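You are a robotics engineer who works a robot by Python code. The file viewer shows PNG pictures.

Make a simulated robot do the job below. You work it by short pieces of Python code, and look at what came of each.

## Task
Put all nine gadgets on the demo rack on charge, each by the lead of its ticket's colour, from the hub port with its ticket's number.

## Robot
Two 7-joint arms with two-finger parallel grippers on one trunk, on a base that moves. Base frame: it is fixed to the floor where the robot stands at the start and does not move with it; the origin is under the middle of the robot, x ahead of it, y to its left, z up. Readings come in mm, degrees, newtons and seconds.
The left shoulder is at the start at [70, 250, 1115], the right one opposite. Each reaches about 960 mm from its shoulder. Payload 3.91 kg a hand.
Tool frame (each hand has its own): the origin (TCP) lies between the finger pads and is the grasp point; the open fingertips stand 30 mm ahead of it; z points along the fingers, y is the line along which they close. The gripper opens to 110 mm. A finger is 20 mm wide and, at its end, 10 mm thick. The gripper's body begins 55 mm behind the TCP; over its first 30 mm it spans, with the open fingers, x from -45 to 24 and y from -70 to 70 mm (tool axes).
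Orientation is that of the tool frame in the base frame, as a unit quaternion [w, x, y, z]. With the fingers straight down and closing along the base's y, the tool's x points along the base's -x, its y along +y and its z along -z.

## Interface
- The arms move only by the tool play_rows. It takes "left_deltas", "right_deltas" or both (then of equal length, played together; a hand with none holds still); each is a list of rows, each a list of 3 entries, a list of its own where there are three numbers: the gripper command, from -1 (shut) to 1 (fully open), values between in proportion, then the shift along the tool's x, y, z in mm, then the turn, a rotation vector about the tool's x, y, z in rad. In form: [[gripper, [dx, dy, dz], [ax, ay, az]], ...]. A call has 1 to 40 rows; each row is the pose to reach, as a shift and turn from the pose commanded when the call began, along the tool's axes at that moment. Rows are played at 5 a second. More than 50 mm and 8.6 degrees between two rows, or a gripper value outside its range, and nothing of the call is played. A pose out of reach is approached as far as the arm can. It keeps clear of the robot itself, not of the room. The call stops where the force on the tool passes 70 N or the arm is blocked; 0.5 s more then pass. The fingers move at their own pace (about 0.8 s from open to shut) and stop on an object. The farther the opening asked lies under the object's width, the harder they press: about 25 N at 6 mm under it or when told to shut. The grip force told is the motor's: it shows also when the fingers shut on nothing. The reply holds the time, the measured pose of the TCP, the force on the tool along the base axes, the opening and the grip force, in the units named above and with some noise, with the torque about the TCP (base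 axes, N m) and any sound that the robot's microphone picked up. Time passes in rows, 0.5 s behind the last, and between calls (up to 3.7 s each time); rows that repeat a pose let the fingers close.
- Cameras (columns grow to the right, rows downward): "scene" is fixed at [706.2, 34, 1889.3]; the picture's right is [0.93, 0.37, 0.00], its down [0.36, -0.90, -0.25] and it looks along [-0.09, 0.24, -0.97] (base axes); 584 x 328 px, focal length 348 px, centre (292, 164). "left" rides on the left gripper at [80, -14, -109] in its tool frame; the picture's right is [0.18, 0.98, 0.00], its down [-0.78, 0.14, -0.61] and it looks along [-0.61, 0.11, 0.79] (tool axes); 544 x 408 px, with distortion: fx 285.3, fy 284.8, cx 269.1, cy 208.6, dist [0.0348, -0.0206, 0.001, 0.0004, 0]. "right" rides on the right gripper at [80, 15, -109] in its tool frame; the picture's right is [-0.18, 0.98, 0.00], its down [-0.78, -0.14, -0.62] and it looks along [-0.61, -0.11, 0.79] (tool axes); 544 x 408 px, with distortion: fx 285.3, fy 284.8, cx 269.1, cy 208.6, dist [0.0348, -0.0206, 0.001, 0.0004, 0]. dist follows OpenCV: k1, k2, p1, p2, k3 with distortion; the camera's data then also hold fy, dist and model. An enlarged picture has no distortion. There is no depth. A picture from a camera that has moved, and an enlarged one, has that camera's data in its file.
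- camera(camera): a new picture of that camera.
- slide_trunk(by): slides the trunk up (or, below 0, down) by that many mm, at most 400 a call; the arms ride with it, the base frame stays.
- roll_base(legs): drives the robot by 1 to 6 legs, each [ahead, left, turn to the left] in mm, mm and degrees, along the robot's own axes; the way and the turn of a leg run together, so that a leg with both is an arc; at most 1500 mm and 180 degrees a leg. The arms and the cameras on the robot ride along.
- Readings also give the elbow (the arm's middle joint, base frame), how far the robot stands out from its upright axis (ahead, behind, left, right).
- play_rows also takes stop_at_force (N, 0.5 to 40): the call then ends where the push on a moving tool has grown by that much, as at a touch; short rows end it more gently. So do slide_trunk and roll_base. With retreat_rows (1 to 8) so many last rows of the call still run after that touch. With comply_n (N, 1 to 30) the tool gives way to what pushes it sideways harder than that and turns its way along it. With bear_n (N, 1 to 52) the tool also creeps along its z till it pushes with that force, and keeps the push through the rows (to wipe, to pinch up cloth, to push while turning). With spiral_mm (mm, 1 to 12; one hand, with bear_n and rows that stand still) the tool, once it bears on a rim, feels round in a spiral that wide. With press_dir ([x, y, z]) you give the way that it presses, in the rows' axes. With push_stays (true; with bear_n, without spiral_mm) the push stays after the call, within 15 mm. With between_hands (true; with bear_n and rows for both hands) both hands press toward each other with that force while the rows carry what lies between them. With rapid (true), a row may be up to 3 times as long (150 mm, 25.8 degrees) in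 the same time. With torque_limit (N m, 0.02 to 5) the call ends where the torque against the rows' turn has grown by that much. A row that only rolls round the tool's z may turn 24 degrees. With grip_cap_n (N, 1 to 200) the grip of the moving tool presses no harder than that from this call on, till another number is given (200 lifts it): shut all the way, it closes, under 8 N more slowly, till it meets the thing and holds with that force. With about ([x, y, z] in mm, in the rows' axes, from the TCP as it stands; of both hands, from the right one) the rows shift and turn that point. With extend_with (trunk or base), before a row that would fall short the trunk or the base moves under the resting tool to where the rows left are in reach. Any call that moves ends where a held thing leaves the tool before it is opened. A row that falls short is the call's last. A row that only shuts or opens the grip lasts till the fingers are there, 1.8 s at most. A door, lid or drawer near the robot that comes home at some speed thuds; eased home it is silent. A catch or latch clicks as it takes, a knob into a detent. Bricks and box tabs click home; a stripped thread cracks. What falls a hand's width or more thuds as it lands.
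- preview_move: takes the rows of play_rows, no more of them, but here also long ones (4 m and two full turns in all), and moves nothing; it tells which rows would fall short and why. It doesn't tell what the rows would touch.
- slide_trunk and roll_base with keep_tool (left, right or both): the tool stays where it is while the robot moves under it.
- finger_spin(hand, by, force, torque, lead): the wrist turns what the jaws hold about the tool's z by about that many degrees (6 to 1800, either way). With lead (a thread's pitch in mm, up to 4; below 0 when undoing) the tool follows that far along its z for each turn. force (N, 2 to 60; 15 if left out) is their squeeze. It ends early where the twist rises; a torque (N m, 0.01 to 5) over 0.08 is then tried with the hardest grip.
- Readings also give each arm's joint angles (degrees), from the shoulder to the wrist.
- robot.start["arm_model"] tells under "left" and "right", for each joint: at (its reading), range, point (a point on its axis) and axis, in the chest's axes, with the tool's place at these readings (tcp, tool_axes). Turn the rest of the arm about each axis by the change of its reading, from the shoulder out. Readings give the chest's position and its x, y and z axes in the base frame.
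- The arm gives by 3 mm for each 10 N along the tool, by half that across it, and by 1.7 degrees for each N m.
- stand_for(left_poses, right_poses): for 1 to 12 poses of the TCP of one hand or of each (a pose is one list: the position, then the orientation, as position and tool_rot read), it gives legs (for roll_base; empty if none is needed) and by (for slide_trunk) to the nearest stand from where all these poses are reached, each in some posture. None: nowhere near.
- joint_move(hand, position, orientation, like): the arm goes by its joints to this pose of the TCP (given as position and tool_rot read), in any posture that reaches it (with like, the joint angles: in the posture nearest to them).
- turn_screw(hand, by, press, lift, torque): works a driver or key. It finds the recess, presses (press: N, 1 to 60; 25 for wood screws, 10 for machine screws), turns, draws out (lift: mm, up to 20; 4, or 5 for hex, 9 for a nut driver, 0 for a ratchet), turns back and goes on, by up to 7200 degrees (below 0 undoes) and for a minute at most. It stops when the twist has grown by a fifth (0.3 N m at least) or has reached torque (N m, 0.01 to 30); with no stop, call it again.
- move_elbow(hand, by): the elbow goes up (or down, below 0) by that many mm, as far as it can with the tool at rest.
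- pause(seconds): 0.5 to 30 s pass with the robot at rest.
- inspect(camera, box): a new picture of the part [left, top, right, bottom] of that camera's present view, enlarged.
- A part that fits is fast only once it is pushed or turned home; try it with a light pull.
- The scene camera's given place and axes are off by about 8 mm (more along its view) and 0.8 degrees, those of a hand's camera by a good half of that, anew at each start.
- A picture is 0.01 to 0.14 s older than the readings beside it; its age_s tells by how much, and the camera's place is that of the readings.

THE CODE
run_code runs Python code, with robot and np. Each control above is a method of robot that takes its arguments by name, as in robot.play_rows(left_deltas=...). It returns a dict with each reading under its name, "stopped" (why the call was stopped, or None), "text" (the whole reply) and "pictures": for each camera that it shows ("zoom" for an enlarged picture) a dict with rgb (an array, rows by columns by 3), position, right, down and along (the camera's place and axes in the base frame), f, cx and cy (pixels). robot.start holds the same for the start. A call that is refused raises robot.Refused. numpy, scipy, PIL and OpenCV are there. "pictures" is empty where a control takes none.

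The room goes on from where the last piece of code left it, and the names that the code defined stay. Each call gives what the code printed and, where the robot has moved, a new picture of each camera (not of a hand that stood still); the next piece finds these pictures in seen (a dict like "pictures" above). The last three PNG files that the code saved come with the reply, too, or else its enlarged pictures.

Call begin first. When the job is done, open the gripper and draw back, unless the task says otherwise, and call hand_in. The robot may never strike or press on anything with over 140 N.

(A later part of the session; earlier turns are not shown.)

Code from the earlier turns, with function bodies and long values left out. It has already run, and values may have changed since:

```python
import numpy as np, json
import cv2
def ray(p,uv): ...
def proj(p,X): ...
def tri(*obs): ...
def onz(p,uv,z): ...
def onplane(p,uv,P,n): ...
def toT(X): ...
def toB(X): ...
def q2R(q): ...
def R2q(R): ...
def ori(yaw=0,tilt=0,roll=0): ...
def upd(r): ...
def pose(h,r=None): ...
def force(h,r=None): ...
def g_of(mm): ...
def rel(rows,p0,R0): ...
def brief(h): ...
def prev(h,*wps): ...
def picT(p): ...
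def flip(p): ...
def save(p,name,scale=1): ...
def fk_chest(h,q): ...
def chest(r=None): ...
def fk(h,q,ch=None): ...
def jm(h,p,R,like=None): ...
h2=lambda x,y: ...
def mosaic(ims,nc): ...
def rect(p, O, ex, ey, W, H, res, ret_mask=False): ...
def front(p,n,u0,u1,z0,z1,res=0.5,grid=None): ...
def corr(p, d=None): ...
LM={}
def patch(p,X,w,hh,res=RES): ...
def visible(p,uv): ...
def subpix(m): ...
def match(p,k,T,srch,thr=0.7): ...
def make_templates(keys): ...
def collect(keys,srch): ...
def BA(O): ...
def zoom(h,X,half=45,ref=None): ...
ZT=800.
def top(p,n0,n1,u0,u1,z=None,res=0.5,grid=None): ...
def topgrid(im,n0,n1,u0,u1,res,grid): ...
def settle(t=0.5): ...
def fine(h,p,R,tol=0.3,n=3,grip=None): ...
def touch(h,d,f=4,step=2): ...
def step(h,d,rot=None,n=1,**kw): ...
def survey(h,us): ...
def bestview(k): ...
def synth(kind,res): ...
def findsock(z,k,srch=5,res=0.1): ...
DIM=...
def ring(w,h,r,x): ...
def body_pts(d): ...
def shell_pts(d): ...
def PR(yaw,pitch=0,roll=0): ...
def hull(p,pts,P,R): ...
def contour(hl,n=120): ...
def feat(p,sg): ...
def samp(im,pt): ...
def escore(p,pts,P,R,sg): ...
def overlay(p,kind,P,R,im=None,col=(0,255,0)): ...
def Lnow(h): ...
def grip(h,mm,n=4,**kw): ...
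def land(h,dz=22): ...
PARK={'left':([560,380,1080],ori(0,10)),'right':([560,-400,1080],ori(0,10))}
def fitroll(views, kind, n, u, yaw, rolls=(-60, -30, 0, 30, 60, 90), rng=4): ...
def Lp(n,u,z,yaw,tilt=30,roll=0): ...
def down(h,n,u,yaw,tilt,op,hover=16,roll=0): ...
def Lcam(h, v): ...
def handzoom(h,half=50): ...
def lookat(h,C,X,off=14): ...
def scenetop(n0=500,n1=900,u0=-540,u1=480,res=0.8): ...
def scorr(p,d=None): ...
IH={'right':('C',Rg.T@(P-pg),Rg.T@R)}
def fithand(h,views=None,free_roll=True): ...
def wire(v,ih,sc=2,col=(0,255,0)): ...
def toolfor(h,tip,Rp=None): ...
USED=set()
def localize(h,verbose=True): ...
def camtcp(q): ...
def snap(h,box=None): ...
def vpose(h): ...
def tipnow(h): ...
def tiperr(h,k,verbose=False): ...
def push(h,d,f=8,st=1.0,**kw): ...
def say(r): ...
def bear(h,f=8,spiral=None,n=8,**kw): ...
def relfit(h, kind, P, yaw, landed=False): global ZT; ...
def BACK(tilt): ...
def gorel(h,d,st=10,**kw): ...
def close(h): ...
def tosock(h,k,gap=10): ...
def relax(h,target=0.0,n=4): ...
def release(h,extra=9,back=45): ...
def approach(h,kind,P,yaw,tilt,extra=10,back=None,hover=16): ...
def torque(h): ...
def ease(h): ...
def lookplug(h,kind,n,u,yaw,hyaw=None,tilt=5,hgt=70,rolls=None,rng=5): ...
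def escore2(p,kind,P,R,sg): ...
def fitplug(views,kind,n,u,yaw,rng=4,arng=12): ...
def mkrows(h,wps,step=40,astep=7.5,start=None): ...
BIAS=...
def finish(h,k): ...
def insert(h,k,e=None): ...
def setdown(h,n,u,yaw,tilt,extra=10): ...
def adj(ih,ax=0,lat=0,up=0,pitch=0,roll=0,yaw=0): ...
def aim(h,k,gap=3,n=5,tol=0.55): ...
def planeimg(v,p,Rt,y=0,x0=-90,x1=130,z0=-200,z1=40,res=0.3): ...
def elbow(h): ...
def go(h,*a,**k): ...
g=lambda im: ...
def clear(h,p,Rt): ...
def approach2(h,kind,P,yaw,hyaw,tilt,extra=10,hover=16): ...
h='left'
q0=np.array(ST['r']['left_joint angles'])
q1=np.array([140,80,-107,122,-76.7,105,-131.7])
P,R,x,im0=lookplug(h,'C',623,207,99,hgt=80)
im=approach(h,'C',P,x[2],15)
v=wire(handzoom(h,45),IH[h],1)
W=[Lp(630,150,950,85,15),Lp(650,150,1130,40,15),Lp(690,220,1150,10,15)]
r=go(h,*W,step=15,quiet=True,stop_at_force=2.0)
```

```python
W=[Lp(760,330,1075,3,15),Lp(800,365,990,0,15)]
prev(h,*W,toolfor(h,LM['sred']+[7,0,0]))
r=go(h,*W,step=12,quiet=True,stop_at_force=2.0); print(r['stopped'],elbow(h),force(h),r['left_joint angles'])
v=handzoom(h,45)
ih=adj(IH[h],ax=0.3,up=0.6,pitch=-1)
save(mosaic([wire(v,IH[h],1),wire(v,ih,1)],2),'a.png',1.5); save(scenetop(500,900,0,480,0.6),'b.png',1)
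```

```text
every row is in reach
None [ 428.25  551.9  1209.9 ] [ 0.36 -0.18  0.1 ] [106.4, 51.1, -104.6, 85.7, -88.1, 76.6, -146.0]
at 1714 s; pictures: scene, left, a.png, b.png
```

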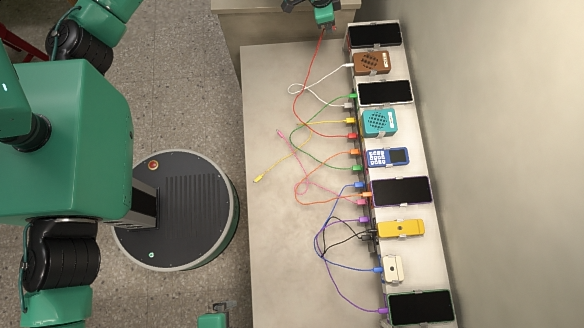

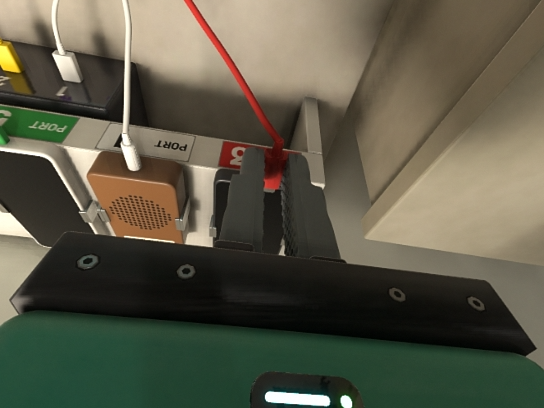

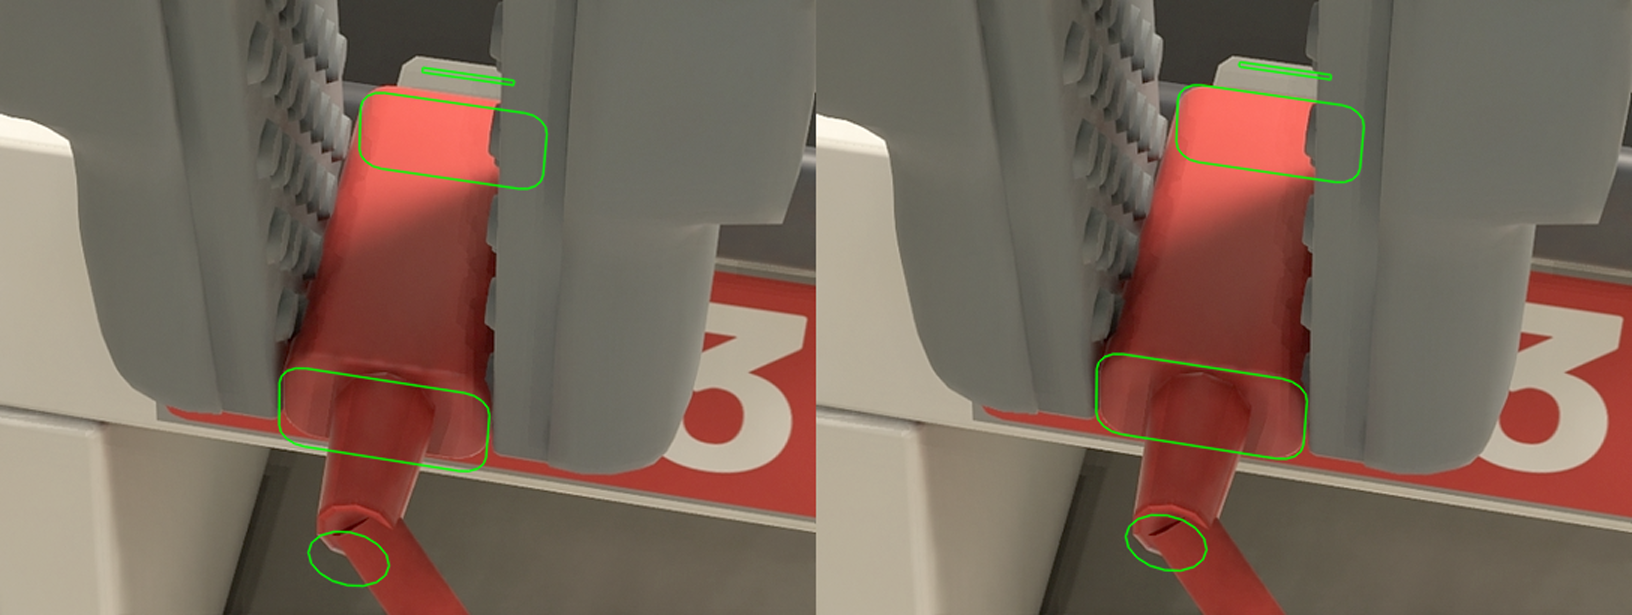

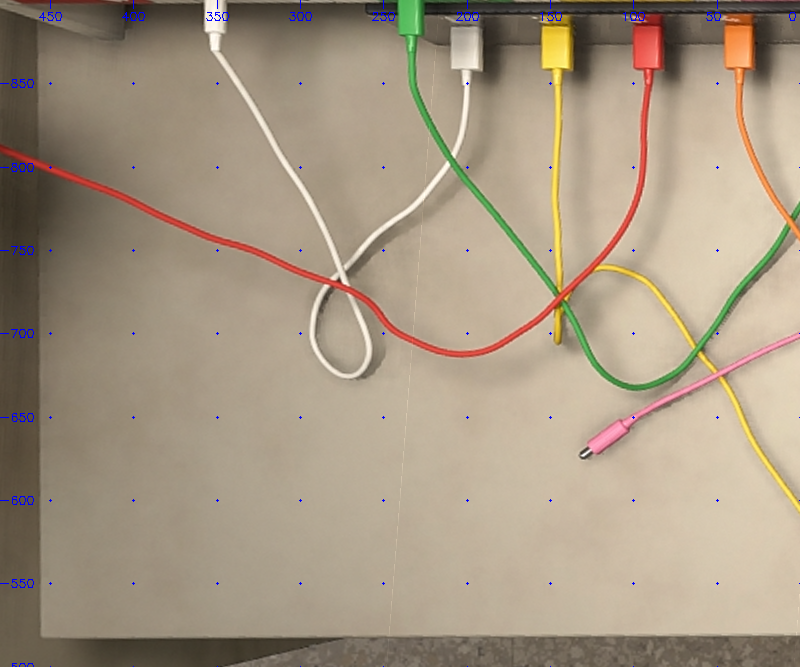

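```python
IH[h]=ih; BIAS[('left','C')]=(0.0,0.35)
tosock(h,'sred'); e=aim(h,'sred',tol=0.45,n=6); print(tiperr(h,'sred',True))
v0=wire(handzoom(h,45),IH[h],1)
if np.abs(e[1:]).max()<0.95:
    im=finish(h,'sred'); save(np.hstack([v0,im]),'a.png',1.0)
else: save(v0,'a.png',1.5)
```

```text
['stops so far: 1']
   ['stops so far: 1']
 aim err [-10.37   0.54  -0.93]
 aim err [-2.61 -0.31  0.03]
loc [-0.02  0.57 -0.29] ['tpwhite'] res 0.1
[-2.61 -0.31  0.03]
   ['stops so far: 1', "stopped in row 7 (left hand): the force on the tool changed by as much as was asked; the commanded pose now lies on the row's line, as far along as the tool got"]
  F [-1.61 -0.76  1.2 ] open 10.9
 after feed [0.83 0.73 0.39] [-1.03 -1.39  3.9 ]
NOT IN
at 1720 s; pictures: scene, left, a.png
```

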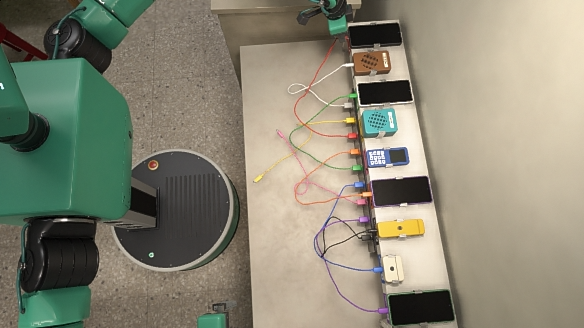

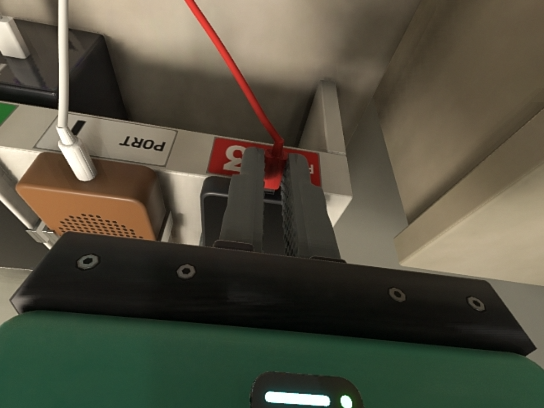

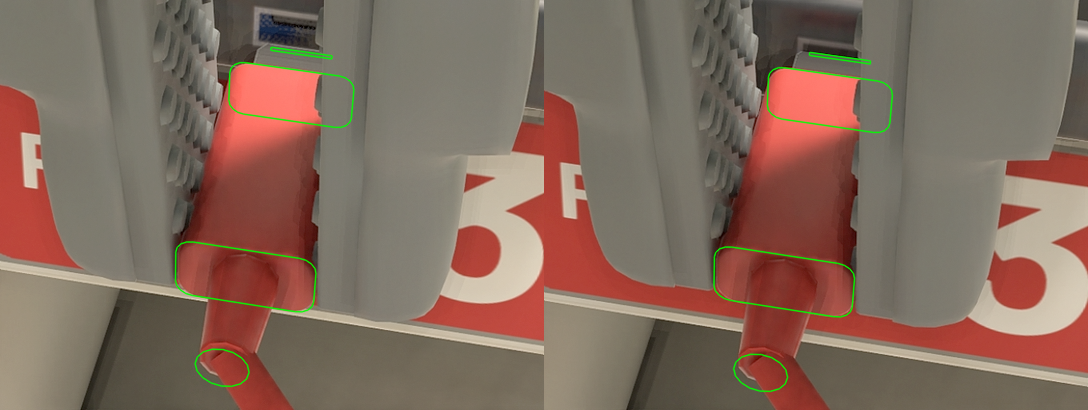

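```python
z=zoom(h,LM['sred'],14)
im=wire(z,IH[h],2)
X=LM['sred']+np.array([[0,a,b] for a,b in[(5,2),(-5,2),(-5,-2),(5,-2)]]);uv=(proj(z,X)+.5)*2-.5
cv2.polylines(im,[(uv*16).astype(np.int32)],True,(255,255,0),1,cv2.LINE_AA,4)
save(im,'a.png'); print(force(h),LM['sred'])
```

```text
[-1.03 -1.39  3.9 ] [873.9  365.52 940.69]
at 1720 s; pictures: a.png
```

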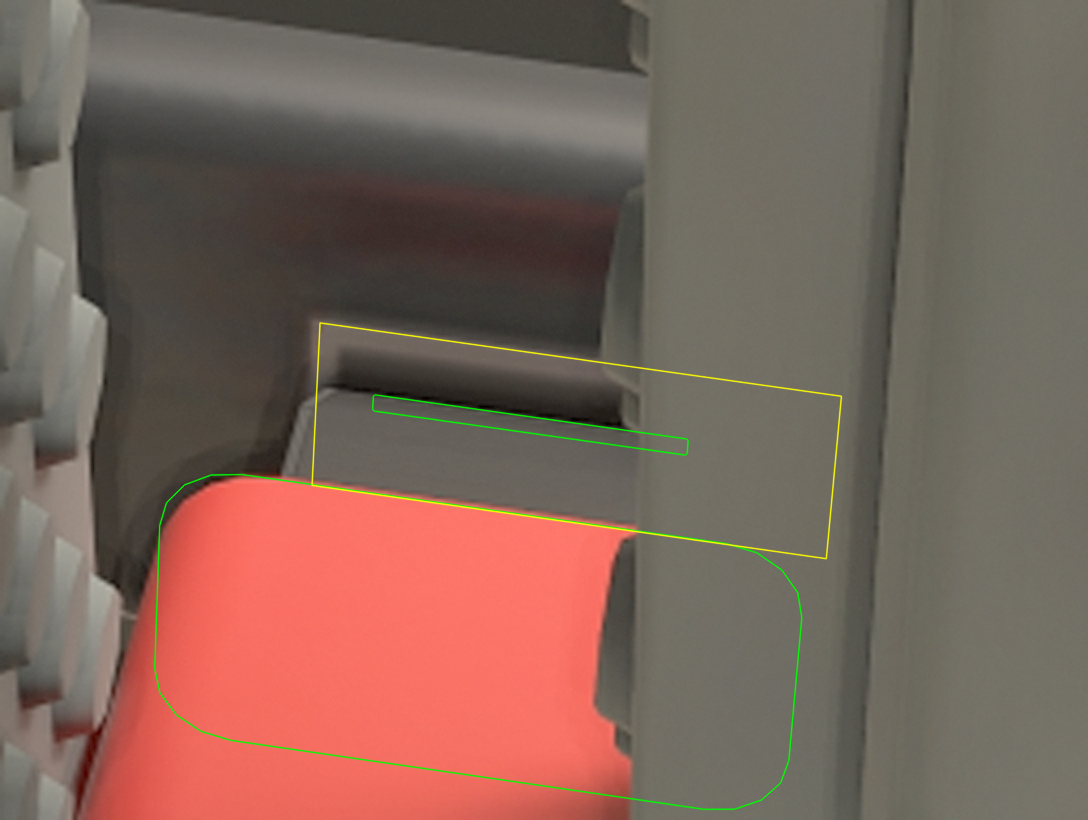

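```python
step(h,[-2.5,-0.9,0.6],n=3); 
def showtip(h,k):
    z=zoom(h,LM[k],14); im=wire(z,IH[h],2)
    X=LM[k]+np.array([[0,a,b] for a,b in[(5,2),(-5,2),(-5,-2),(5,-2)]]);uv=(proj(z,X)+.5)*2-.5
    cv2.polylines(im,[(uv*16).astype(np.int32)],True,(255,255,0),1,cv2.LINE_AA,4)
    p,Rt=z['tcp'];kind,t,Q=IH[h];tip=p+Rt@(t+Q[:,0]*DIM[kind]['Ls']);print('tip-sock (no loc)',tip-LM[k])
    T=tip.copy();T[0]=LM[k][0];uv=(proj(z,T)+.5)*2-.5;cv2.drawMarker(im,(int(uv[0]),int(uv[1])),(0,255,255),cv2.MARKER_CROSS,30)
    return im
print(tiperr(h,'sred'),force(h)); save(showtip(h,'sred'),'a.png')
```

```text
[-3.06 -0.28 -0.35] [-0.09 -0.18  0.6 ]
tip-sock (no loc) [-3.22 -0.04 -0.65]
at 1721 s; pictures: scene, a.png
```

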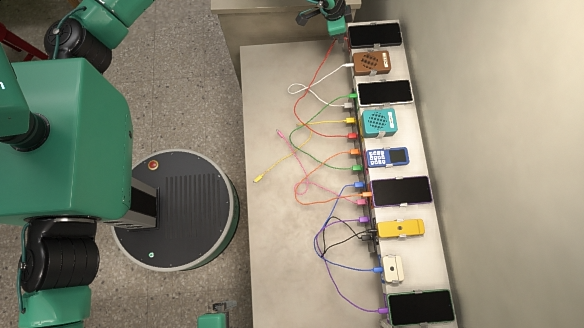

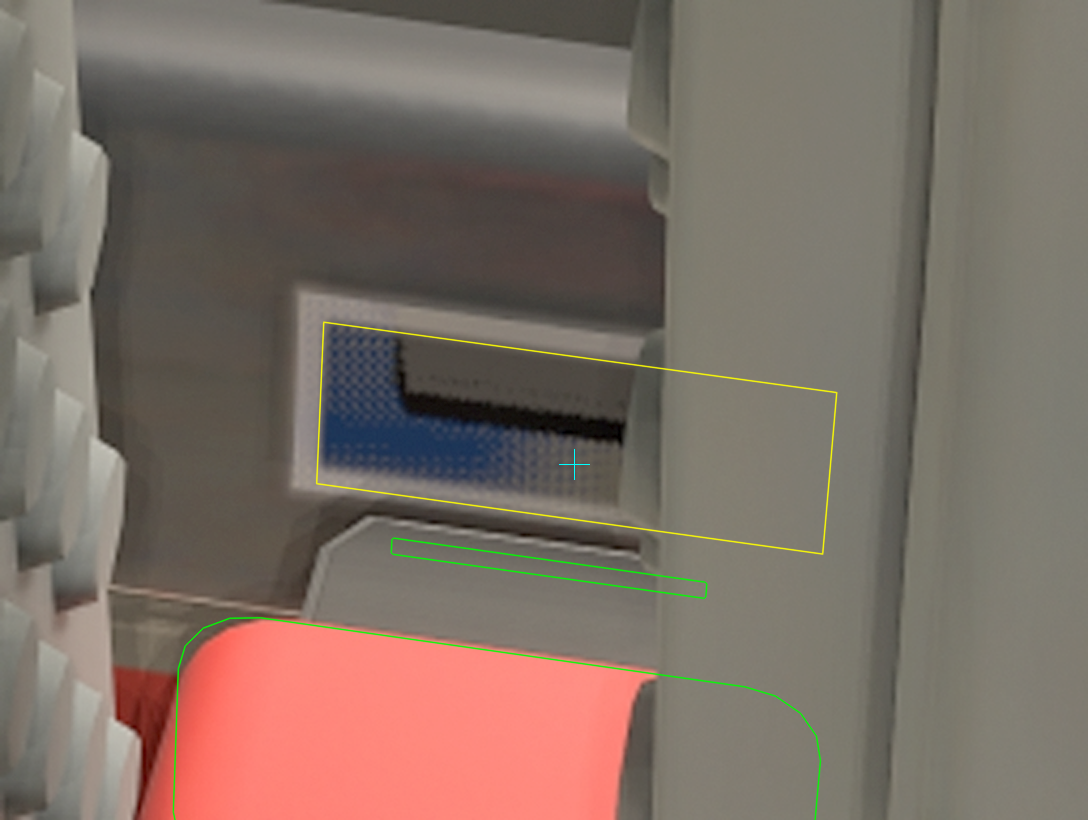

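```python
for i in range(3):
    e=tiperr(h,'sred'); d=np.array([0,0.6*(-0.2-e[1]),0.6*(0.65-e[2])]); print(e)
    if np.abs(d).max()<0.22: break
    step(h,d,n=3)
v0=showtip(h,'sred')
im=finish(h,'sred'); save(v0,'b.png',0.7); save(im,'a.png',1.4)
```

```text
[-3.06 -0.28 -0.35]
[-2.36 -0.22  0.86]
tip-sock (no loc) [-2.32  0.58  0.58]
   ['stops so far: 1', "stopped in row 9 (left hand): the force on the tool changed by as much as was asked; the commanded pose now lies on the row's line, as far along as the tool got"]
  F [-2.06  0.13 -1.5 ] open 10.9
 after feed [0.43 0.57 1.44] [-1.03  0.4  -1.8 ]
NOT IN
at 1725 s; pictures: scene, left, b.png, a.png
```

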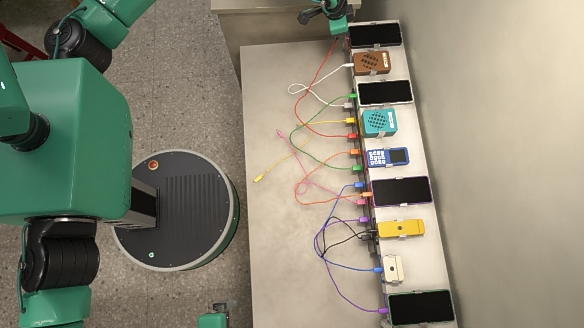

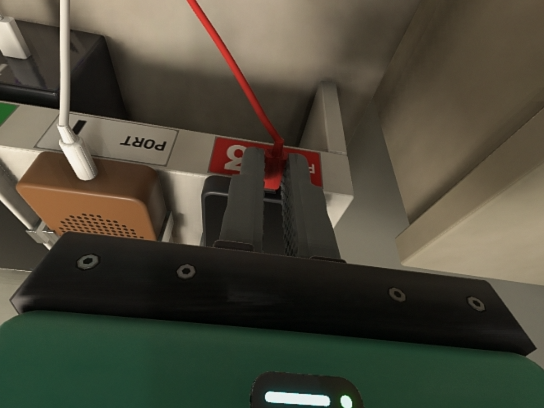

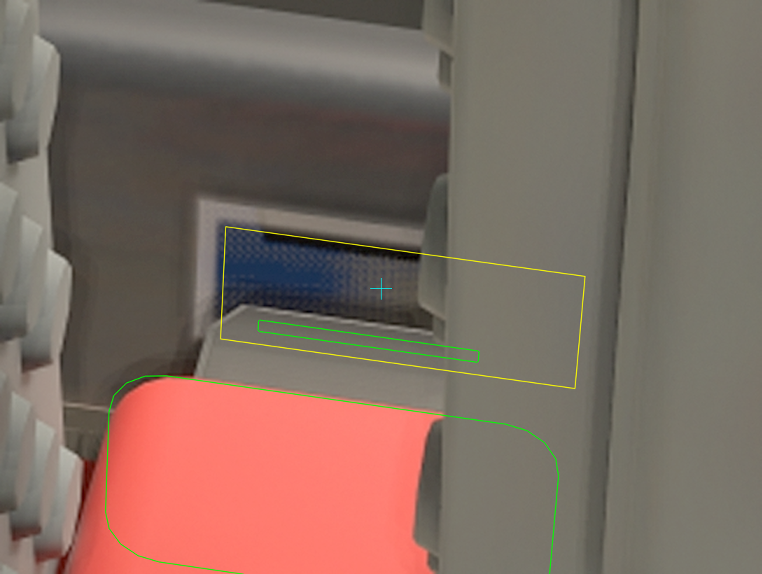

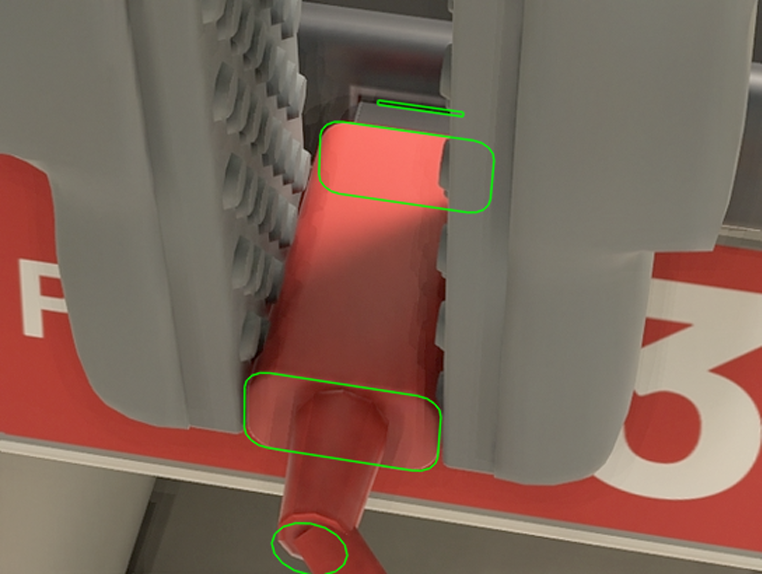

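```python
save(showtip(h,'sred'),'a.png')
```

```text
tip-sock (no loc) [-0.11  0.62  0.85]
at 1725 s; pictures: a.png
```

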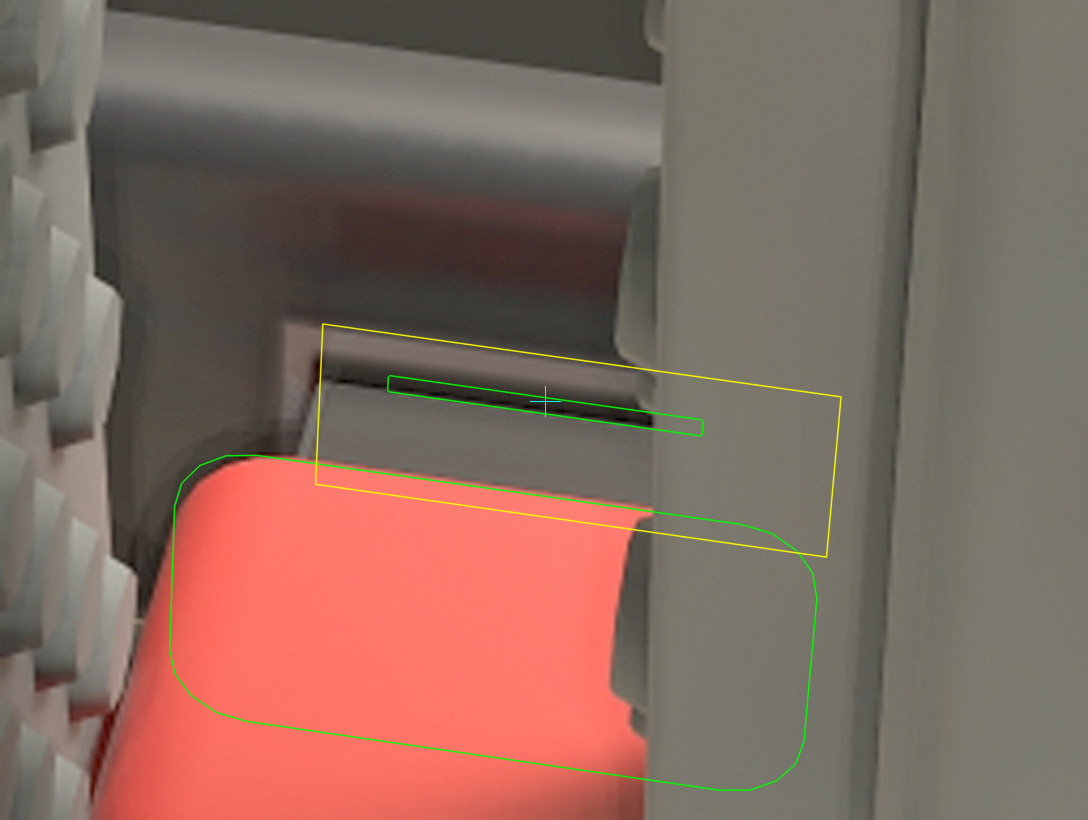

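```python
r=bear(h,13,n=14); sn='snap' in r['text']; print(sn,tiperr(h,'sred'))
if sn:
    r=bear(h,16,n=8); print(tiperr(h,'sred'))
save(showtip(h,'sred'),'a.png',0.8)
```

```text
['heard: snap', 'stops so far: 1']
  F [-8.58 -1.75 -3.5 ] open 10.9
True [6.17 0.12 1.1 ]
   ['stops so far: 1']
  F [-15.92  -1.45  -2.7 ] open 10.9
[6.61 0.05 0.78]
tip-sock (no loc) [ 6.73 -0.63 -0.25]
at 1730 s; pictures: scene, left, a.png
```

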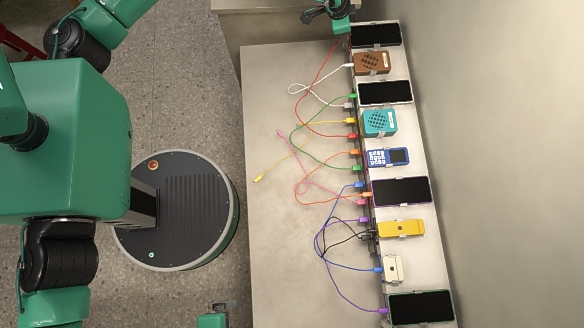

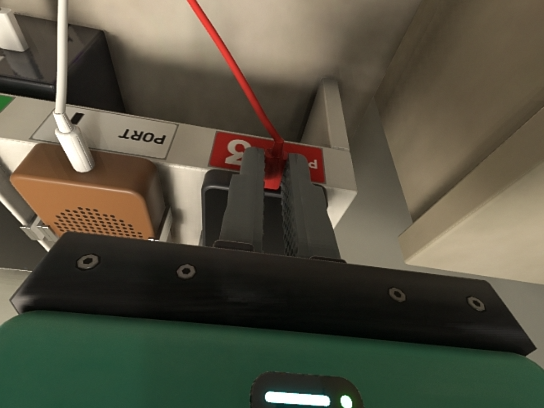

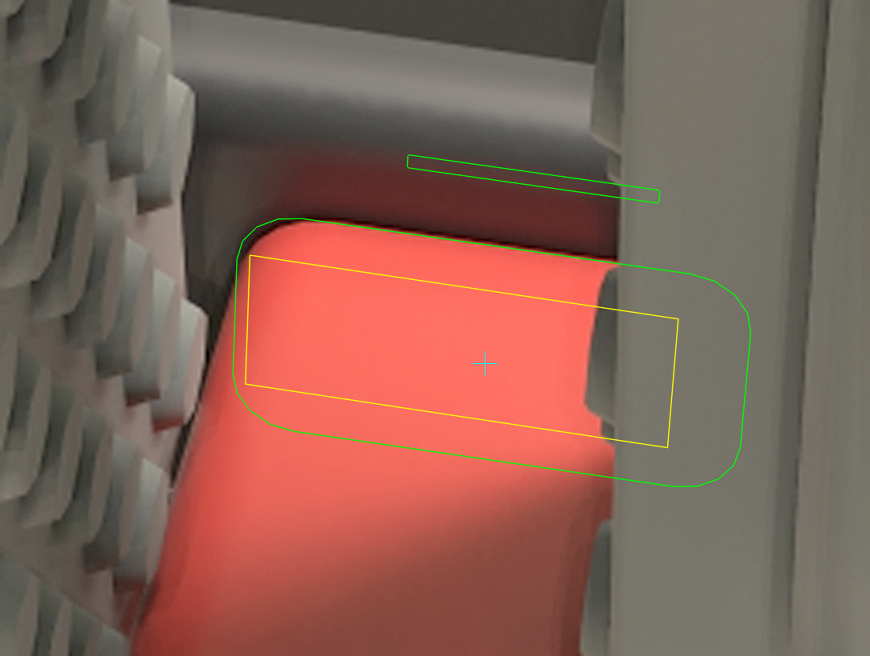

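```python
ease(h);release(h);USED.add('sred')
v=zoom(h,LM['sred']-[12,0,0],60)['rgb']
W=[(*Lp(780,330,1060,5,12),70),Lp(680,200,1050,70,5),Lp(645,105,970,128,5)]
r=go(h,*W,quiet=True); print(r['left_joint angles'],elbow(h))
P,R,x,im0=lookplug(h,'B',636,114,128,hgt=95)
save(mosaic([v,im0,snap(h)['rgb']],3),'a.png',1.0); save(scenetop(),'b.png',1)
```

```text
eased [-10.28  -1.13  -1.  ]
   ['stops so far: 1']
[111.2, 29.4, -109.0, 105.0, -72.7, 82.3, 18.6] [ 506.61  430.71 1265.2 ]
   ['stops so far: 1']
fit [637.61 118.31 126.06]
at 1740 s; pictures: scene, left, a.png, b.png
```

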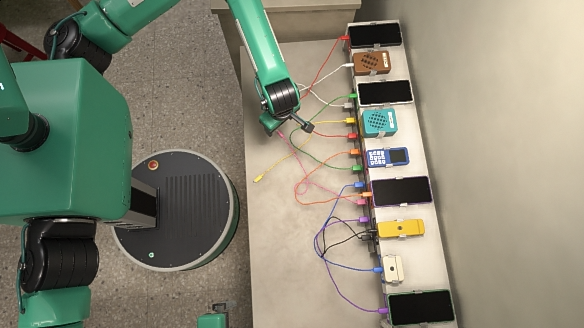

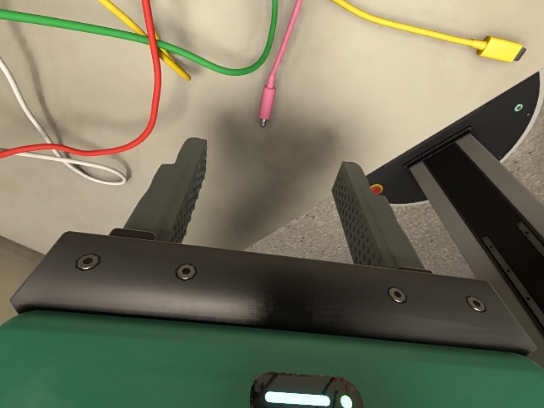

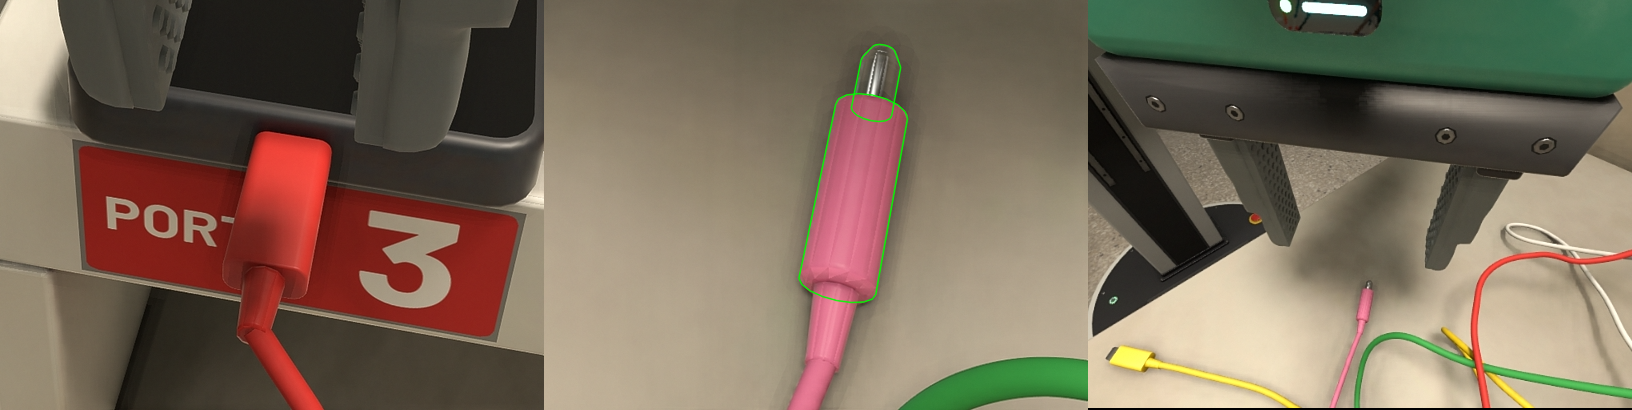

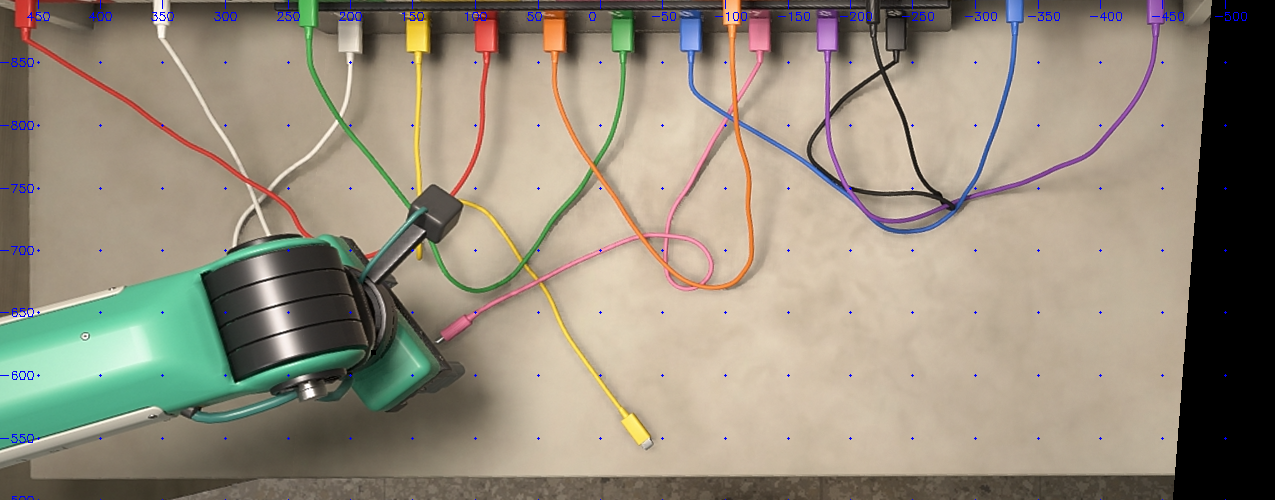

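```python
r=go(h,(*Lp(643,110,ZT+80,x[2],15),20),step=12,quiet=True)
im=approach(h,'B',P,x[2],15)
close(h); r=gorel(h,[-5,0,35],st=7,stop_at_force=2.5)
save(mosaic([im,wire(handzoom(h,45),IH[h],1)],2),'a.png',1.5)
```

```text
['stops so far: 1']
hover [17.82 -1.47  0.08]
landed True [648.24 109.54 799.34] L(cam) [646.16 109.12 799.86] e [22.92  0.86  0.17] want 21.6
closed 9.8 8.9 25.0 [-0.    0.22  1.7 ]
at 1751 s; pictures: scene, left, a.png
```

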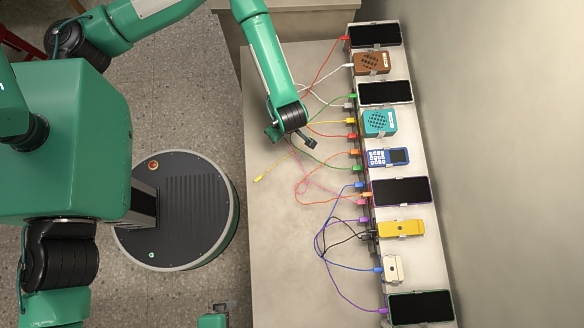

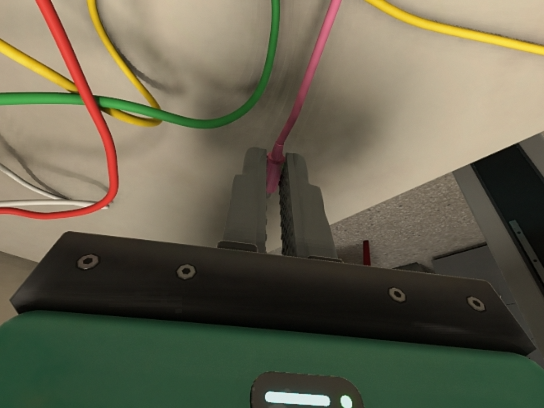

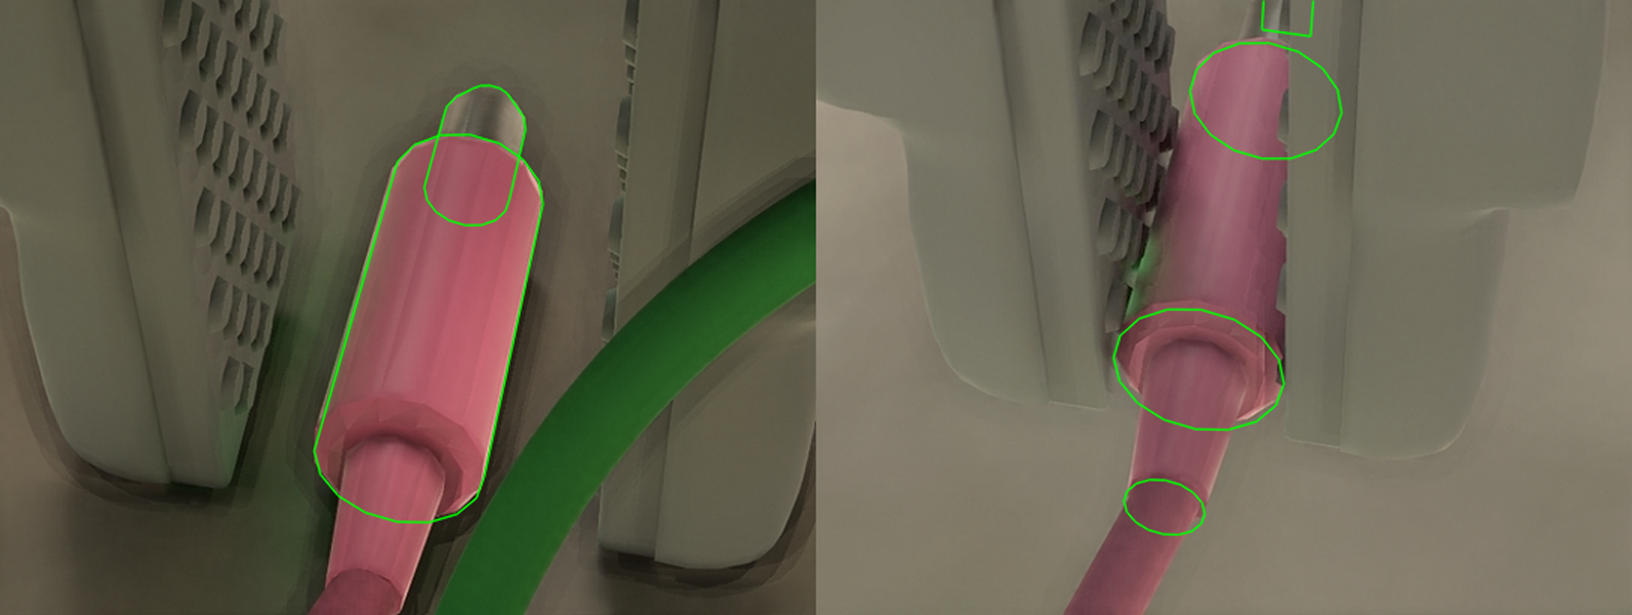

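```python
IH[h]=adj(IH[h],up=0.35,ax=0.1)
W=[Lp(635,70,905,110,15),Lp(675,15,950,55,15),Lp(730,-20,975,0,15)]
prev(h,*W)
r=go(h,*W,step=10,quiet=True,stop_at_force=1.8); print(r['stopped'],elbow(h),force(h))
save(mosaic([snap(h)['rgb'],snap('right',[0,180,200,330])['rgb']],2),'a.png',1.5)
```

```text
every row is in reach
None [ 552.52  324.9  1247.  ] [0.45 0.45 0.  ]
at 1761 s; pictures: scene, left, a.png
```

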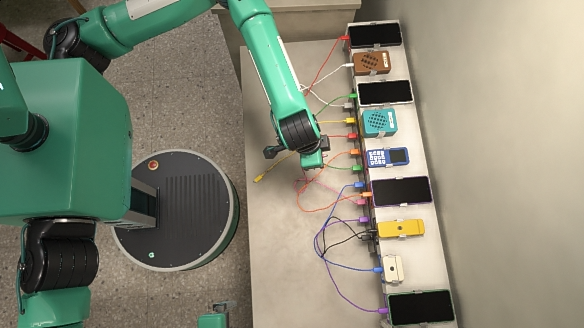

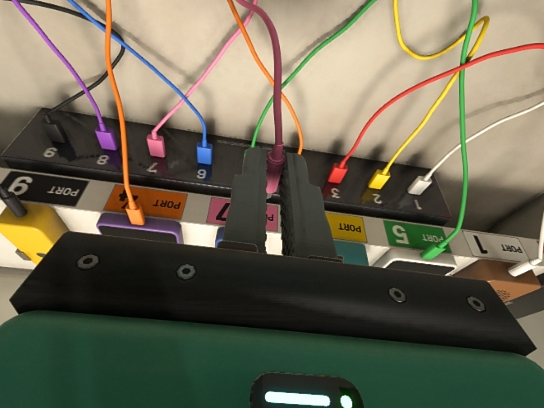

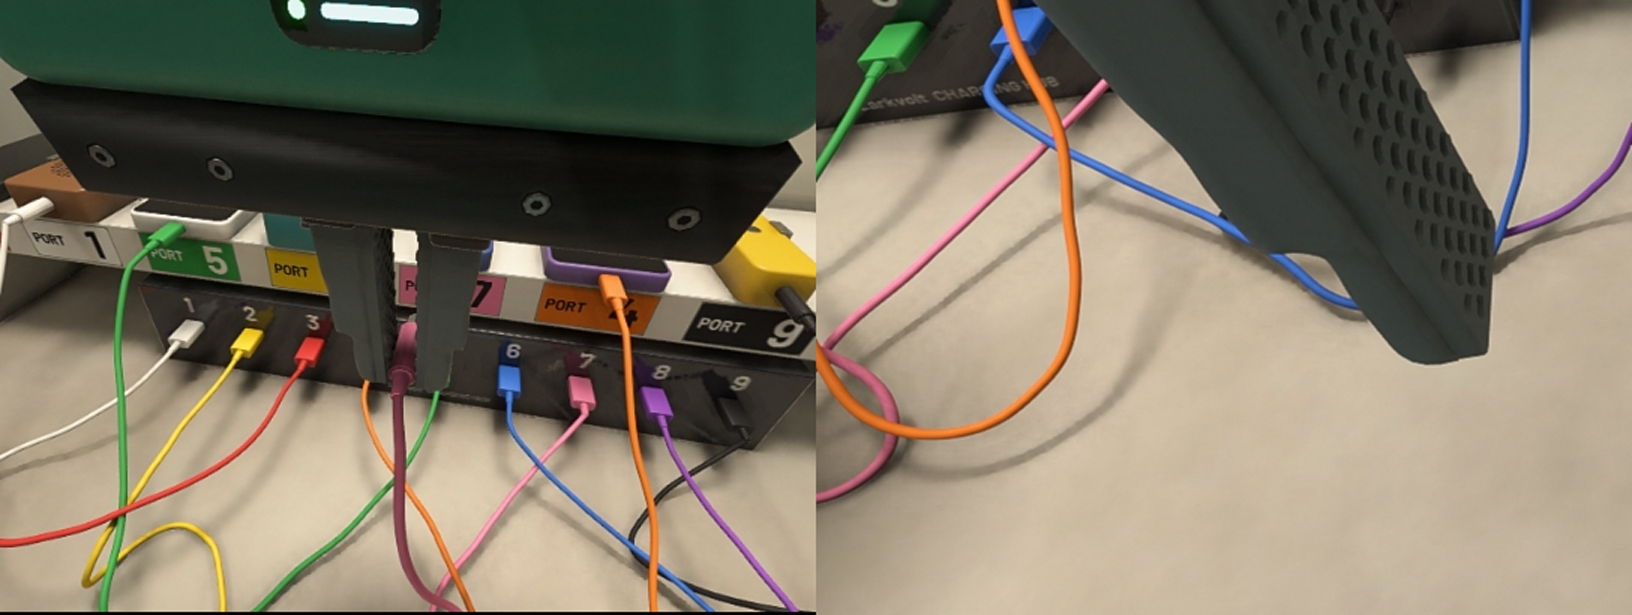

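```python
p,Rt=toolfor(h,LM['spink']-[38,0,0]); r=go(h,(p,Rt),step=8,quiet=True,stop_at_force=1.8); print(r['stopped'],force(h))
tosock(h,'spink'); e=aim(h,'spink',tol=0.45); print(force(h))
save(mosaic([wire(handzoom(h,50),IH[h],1),cv2.resize(showtip(h,'spink'),None,fx=.5,fy=.5)],2),'a.png',1.5)
```

```text
None [ 0.4   0.36 -0.6 ]
   ['stops so far: 1']
   ['stops so far: 1']
 aim err [-9.63  1.27 -1.55]
 aim err [-2.95  0.11 -0.85]
 aim err [-2.96  0.3  -0.71]
 aim err [-2.66  0.28  0.16]
[0.18 0.36 0.2 ]
tip-sock (no loc) [-3.72  0.48 -0.01]
at 1768 s; pictures: scene, left, a.png
```

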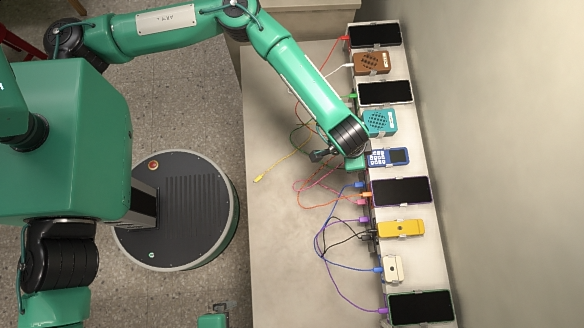

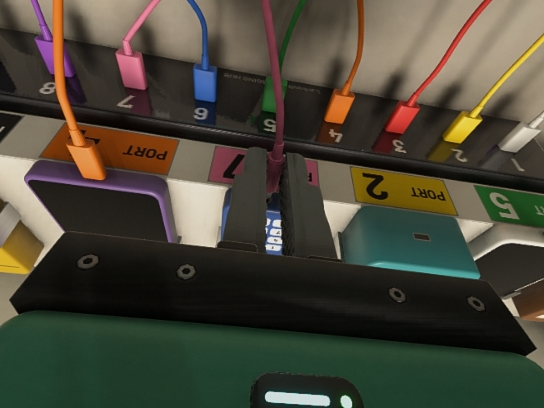

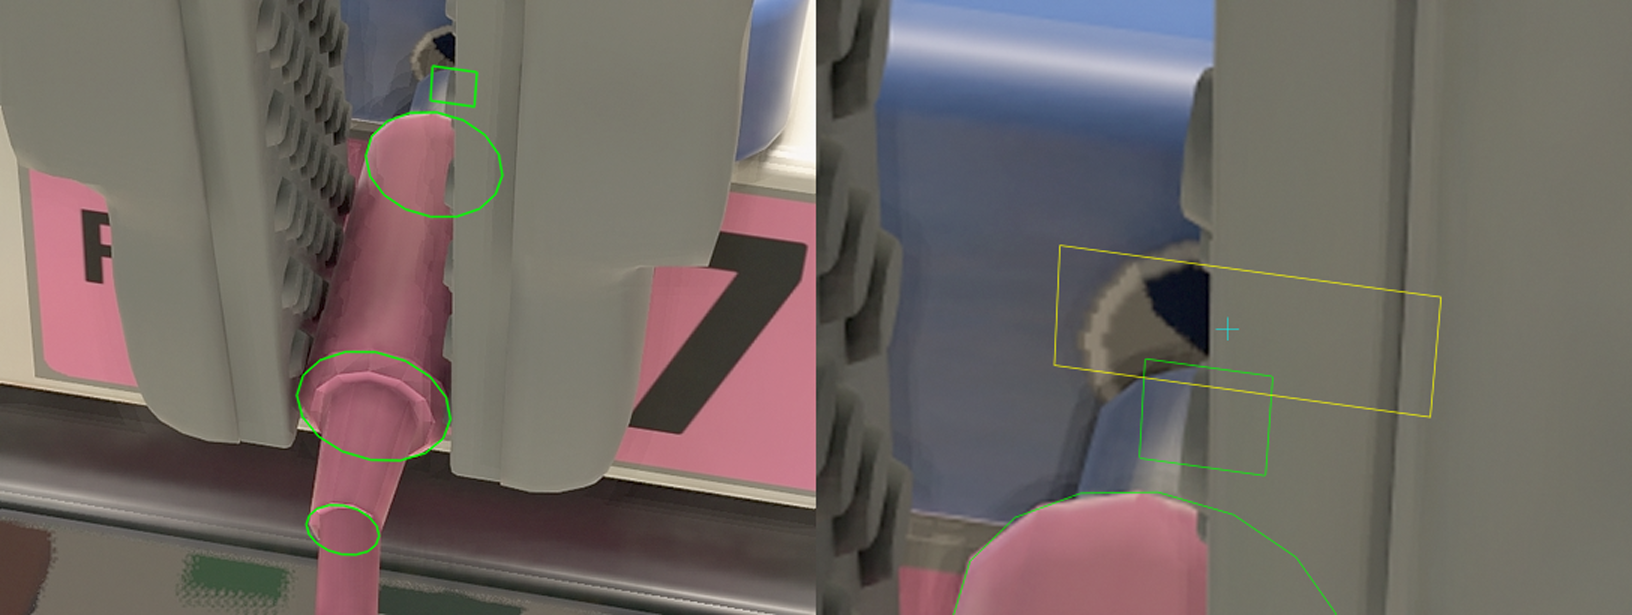

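```python
im=finish(h,'spink'); save(im,'a.png',1.5)
```

```text
['stops so far: 1', "stopped in row 9 (left hand): the force on the tool changed by as much as was asked; the commanded pose now lies on the row's line, as far along as the tool got"]
  F [0.22 3.58 0.  ] open 8.9
 after feed [2.74 0.   0.27] [-1.61  4.16  0.1 ]
   ['heard: snap', 'stops so far: 1']
  F [-11.27   2.72  -0.3 ] open 8.9
 after press [ 9.12 -0.03  0.25] snap True
  eased [-7.83  1.78 -1.2 ]
   ['stops so far: 1']
DONE spink
at 1778 s; pictures: scene, left, a.png
```

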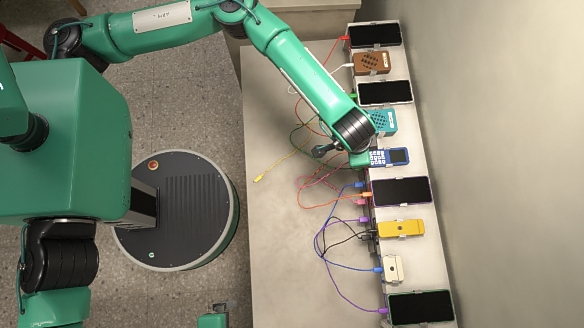

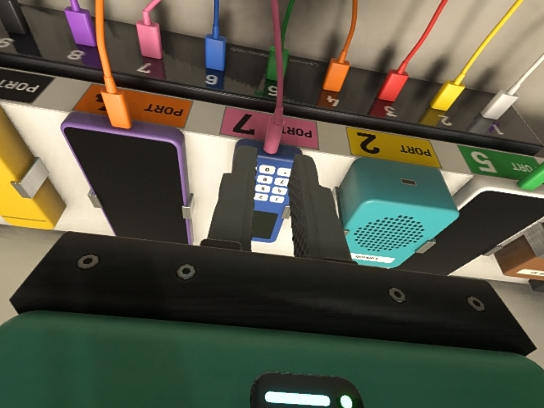

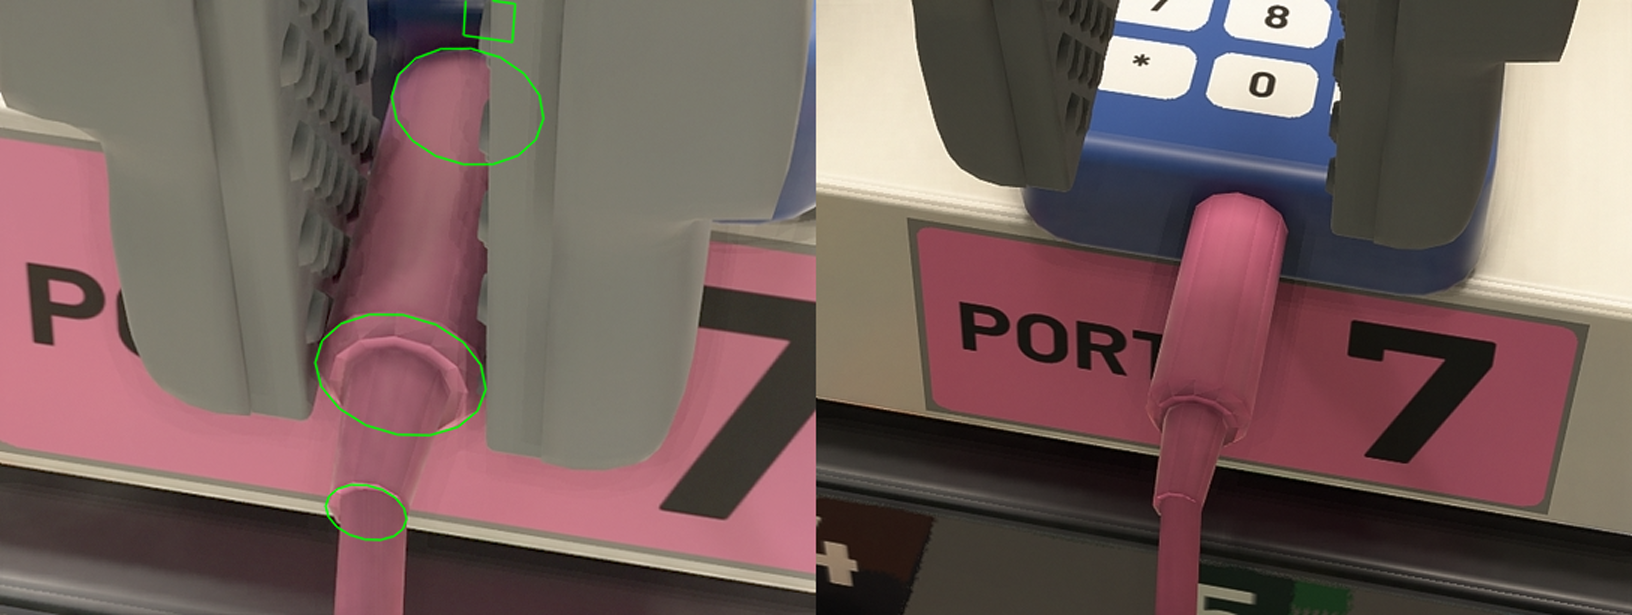

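```python
r=go(h,(*Lp(770,0,1060,0,15),70),(PARK['left'][0],PARK['left'][1],110),step=30,quiet=True)
h='right'
r=go(h,(*Lp(560,-200,1050,-70,5),70),Lp(570,-30,980,-140,5),quiet=True)
P,R,x,im0=lookplug(h,'C',556,-30,-140,hgt=80); print(elbow(h))
save(mosaic([im0,snap(h)['rgb']],2),'a.png',1.5); save(scenetop(),'b.png',1)
```

```text
['stops so far: 1']
fit [ 558.93  -24.91 -143.31]
[ 542.56 -354.87 1247.9 ]
at 1789 s; pictures: scene, right, left, a.png, b.png
```

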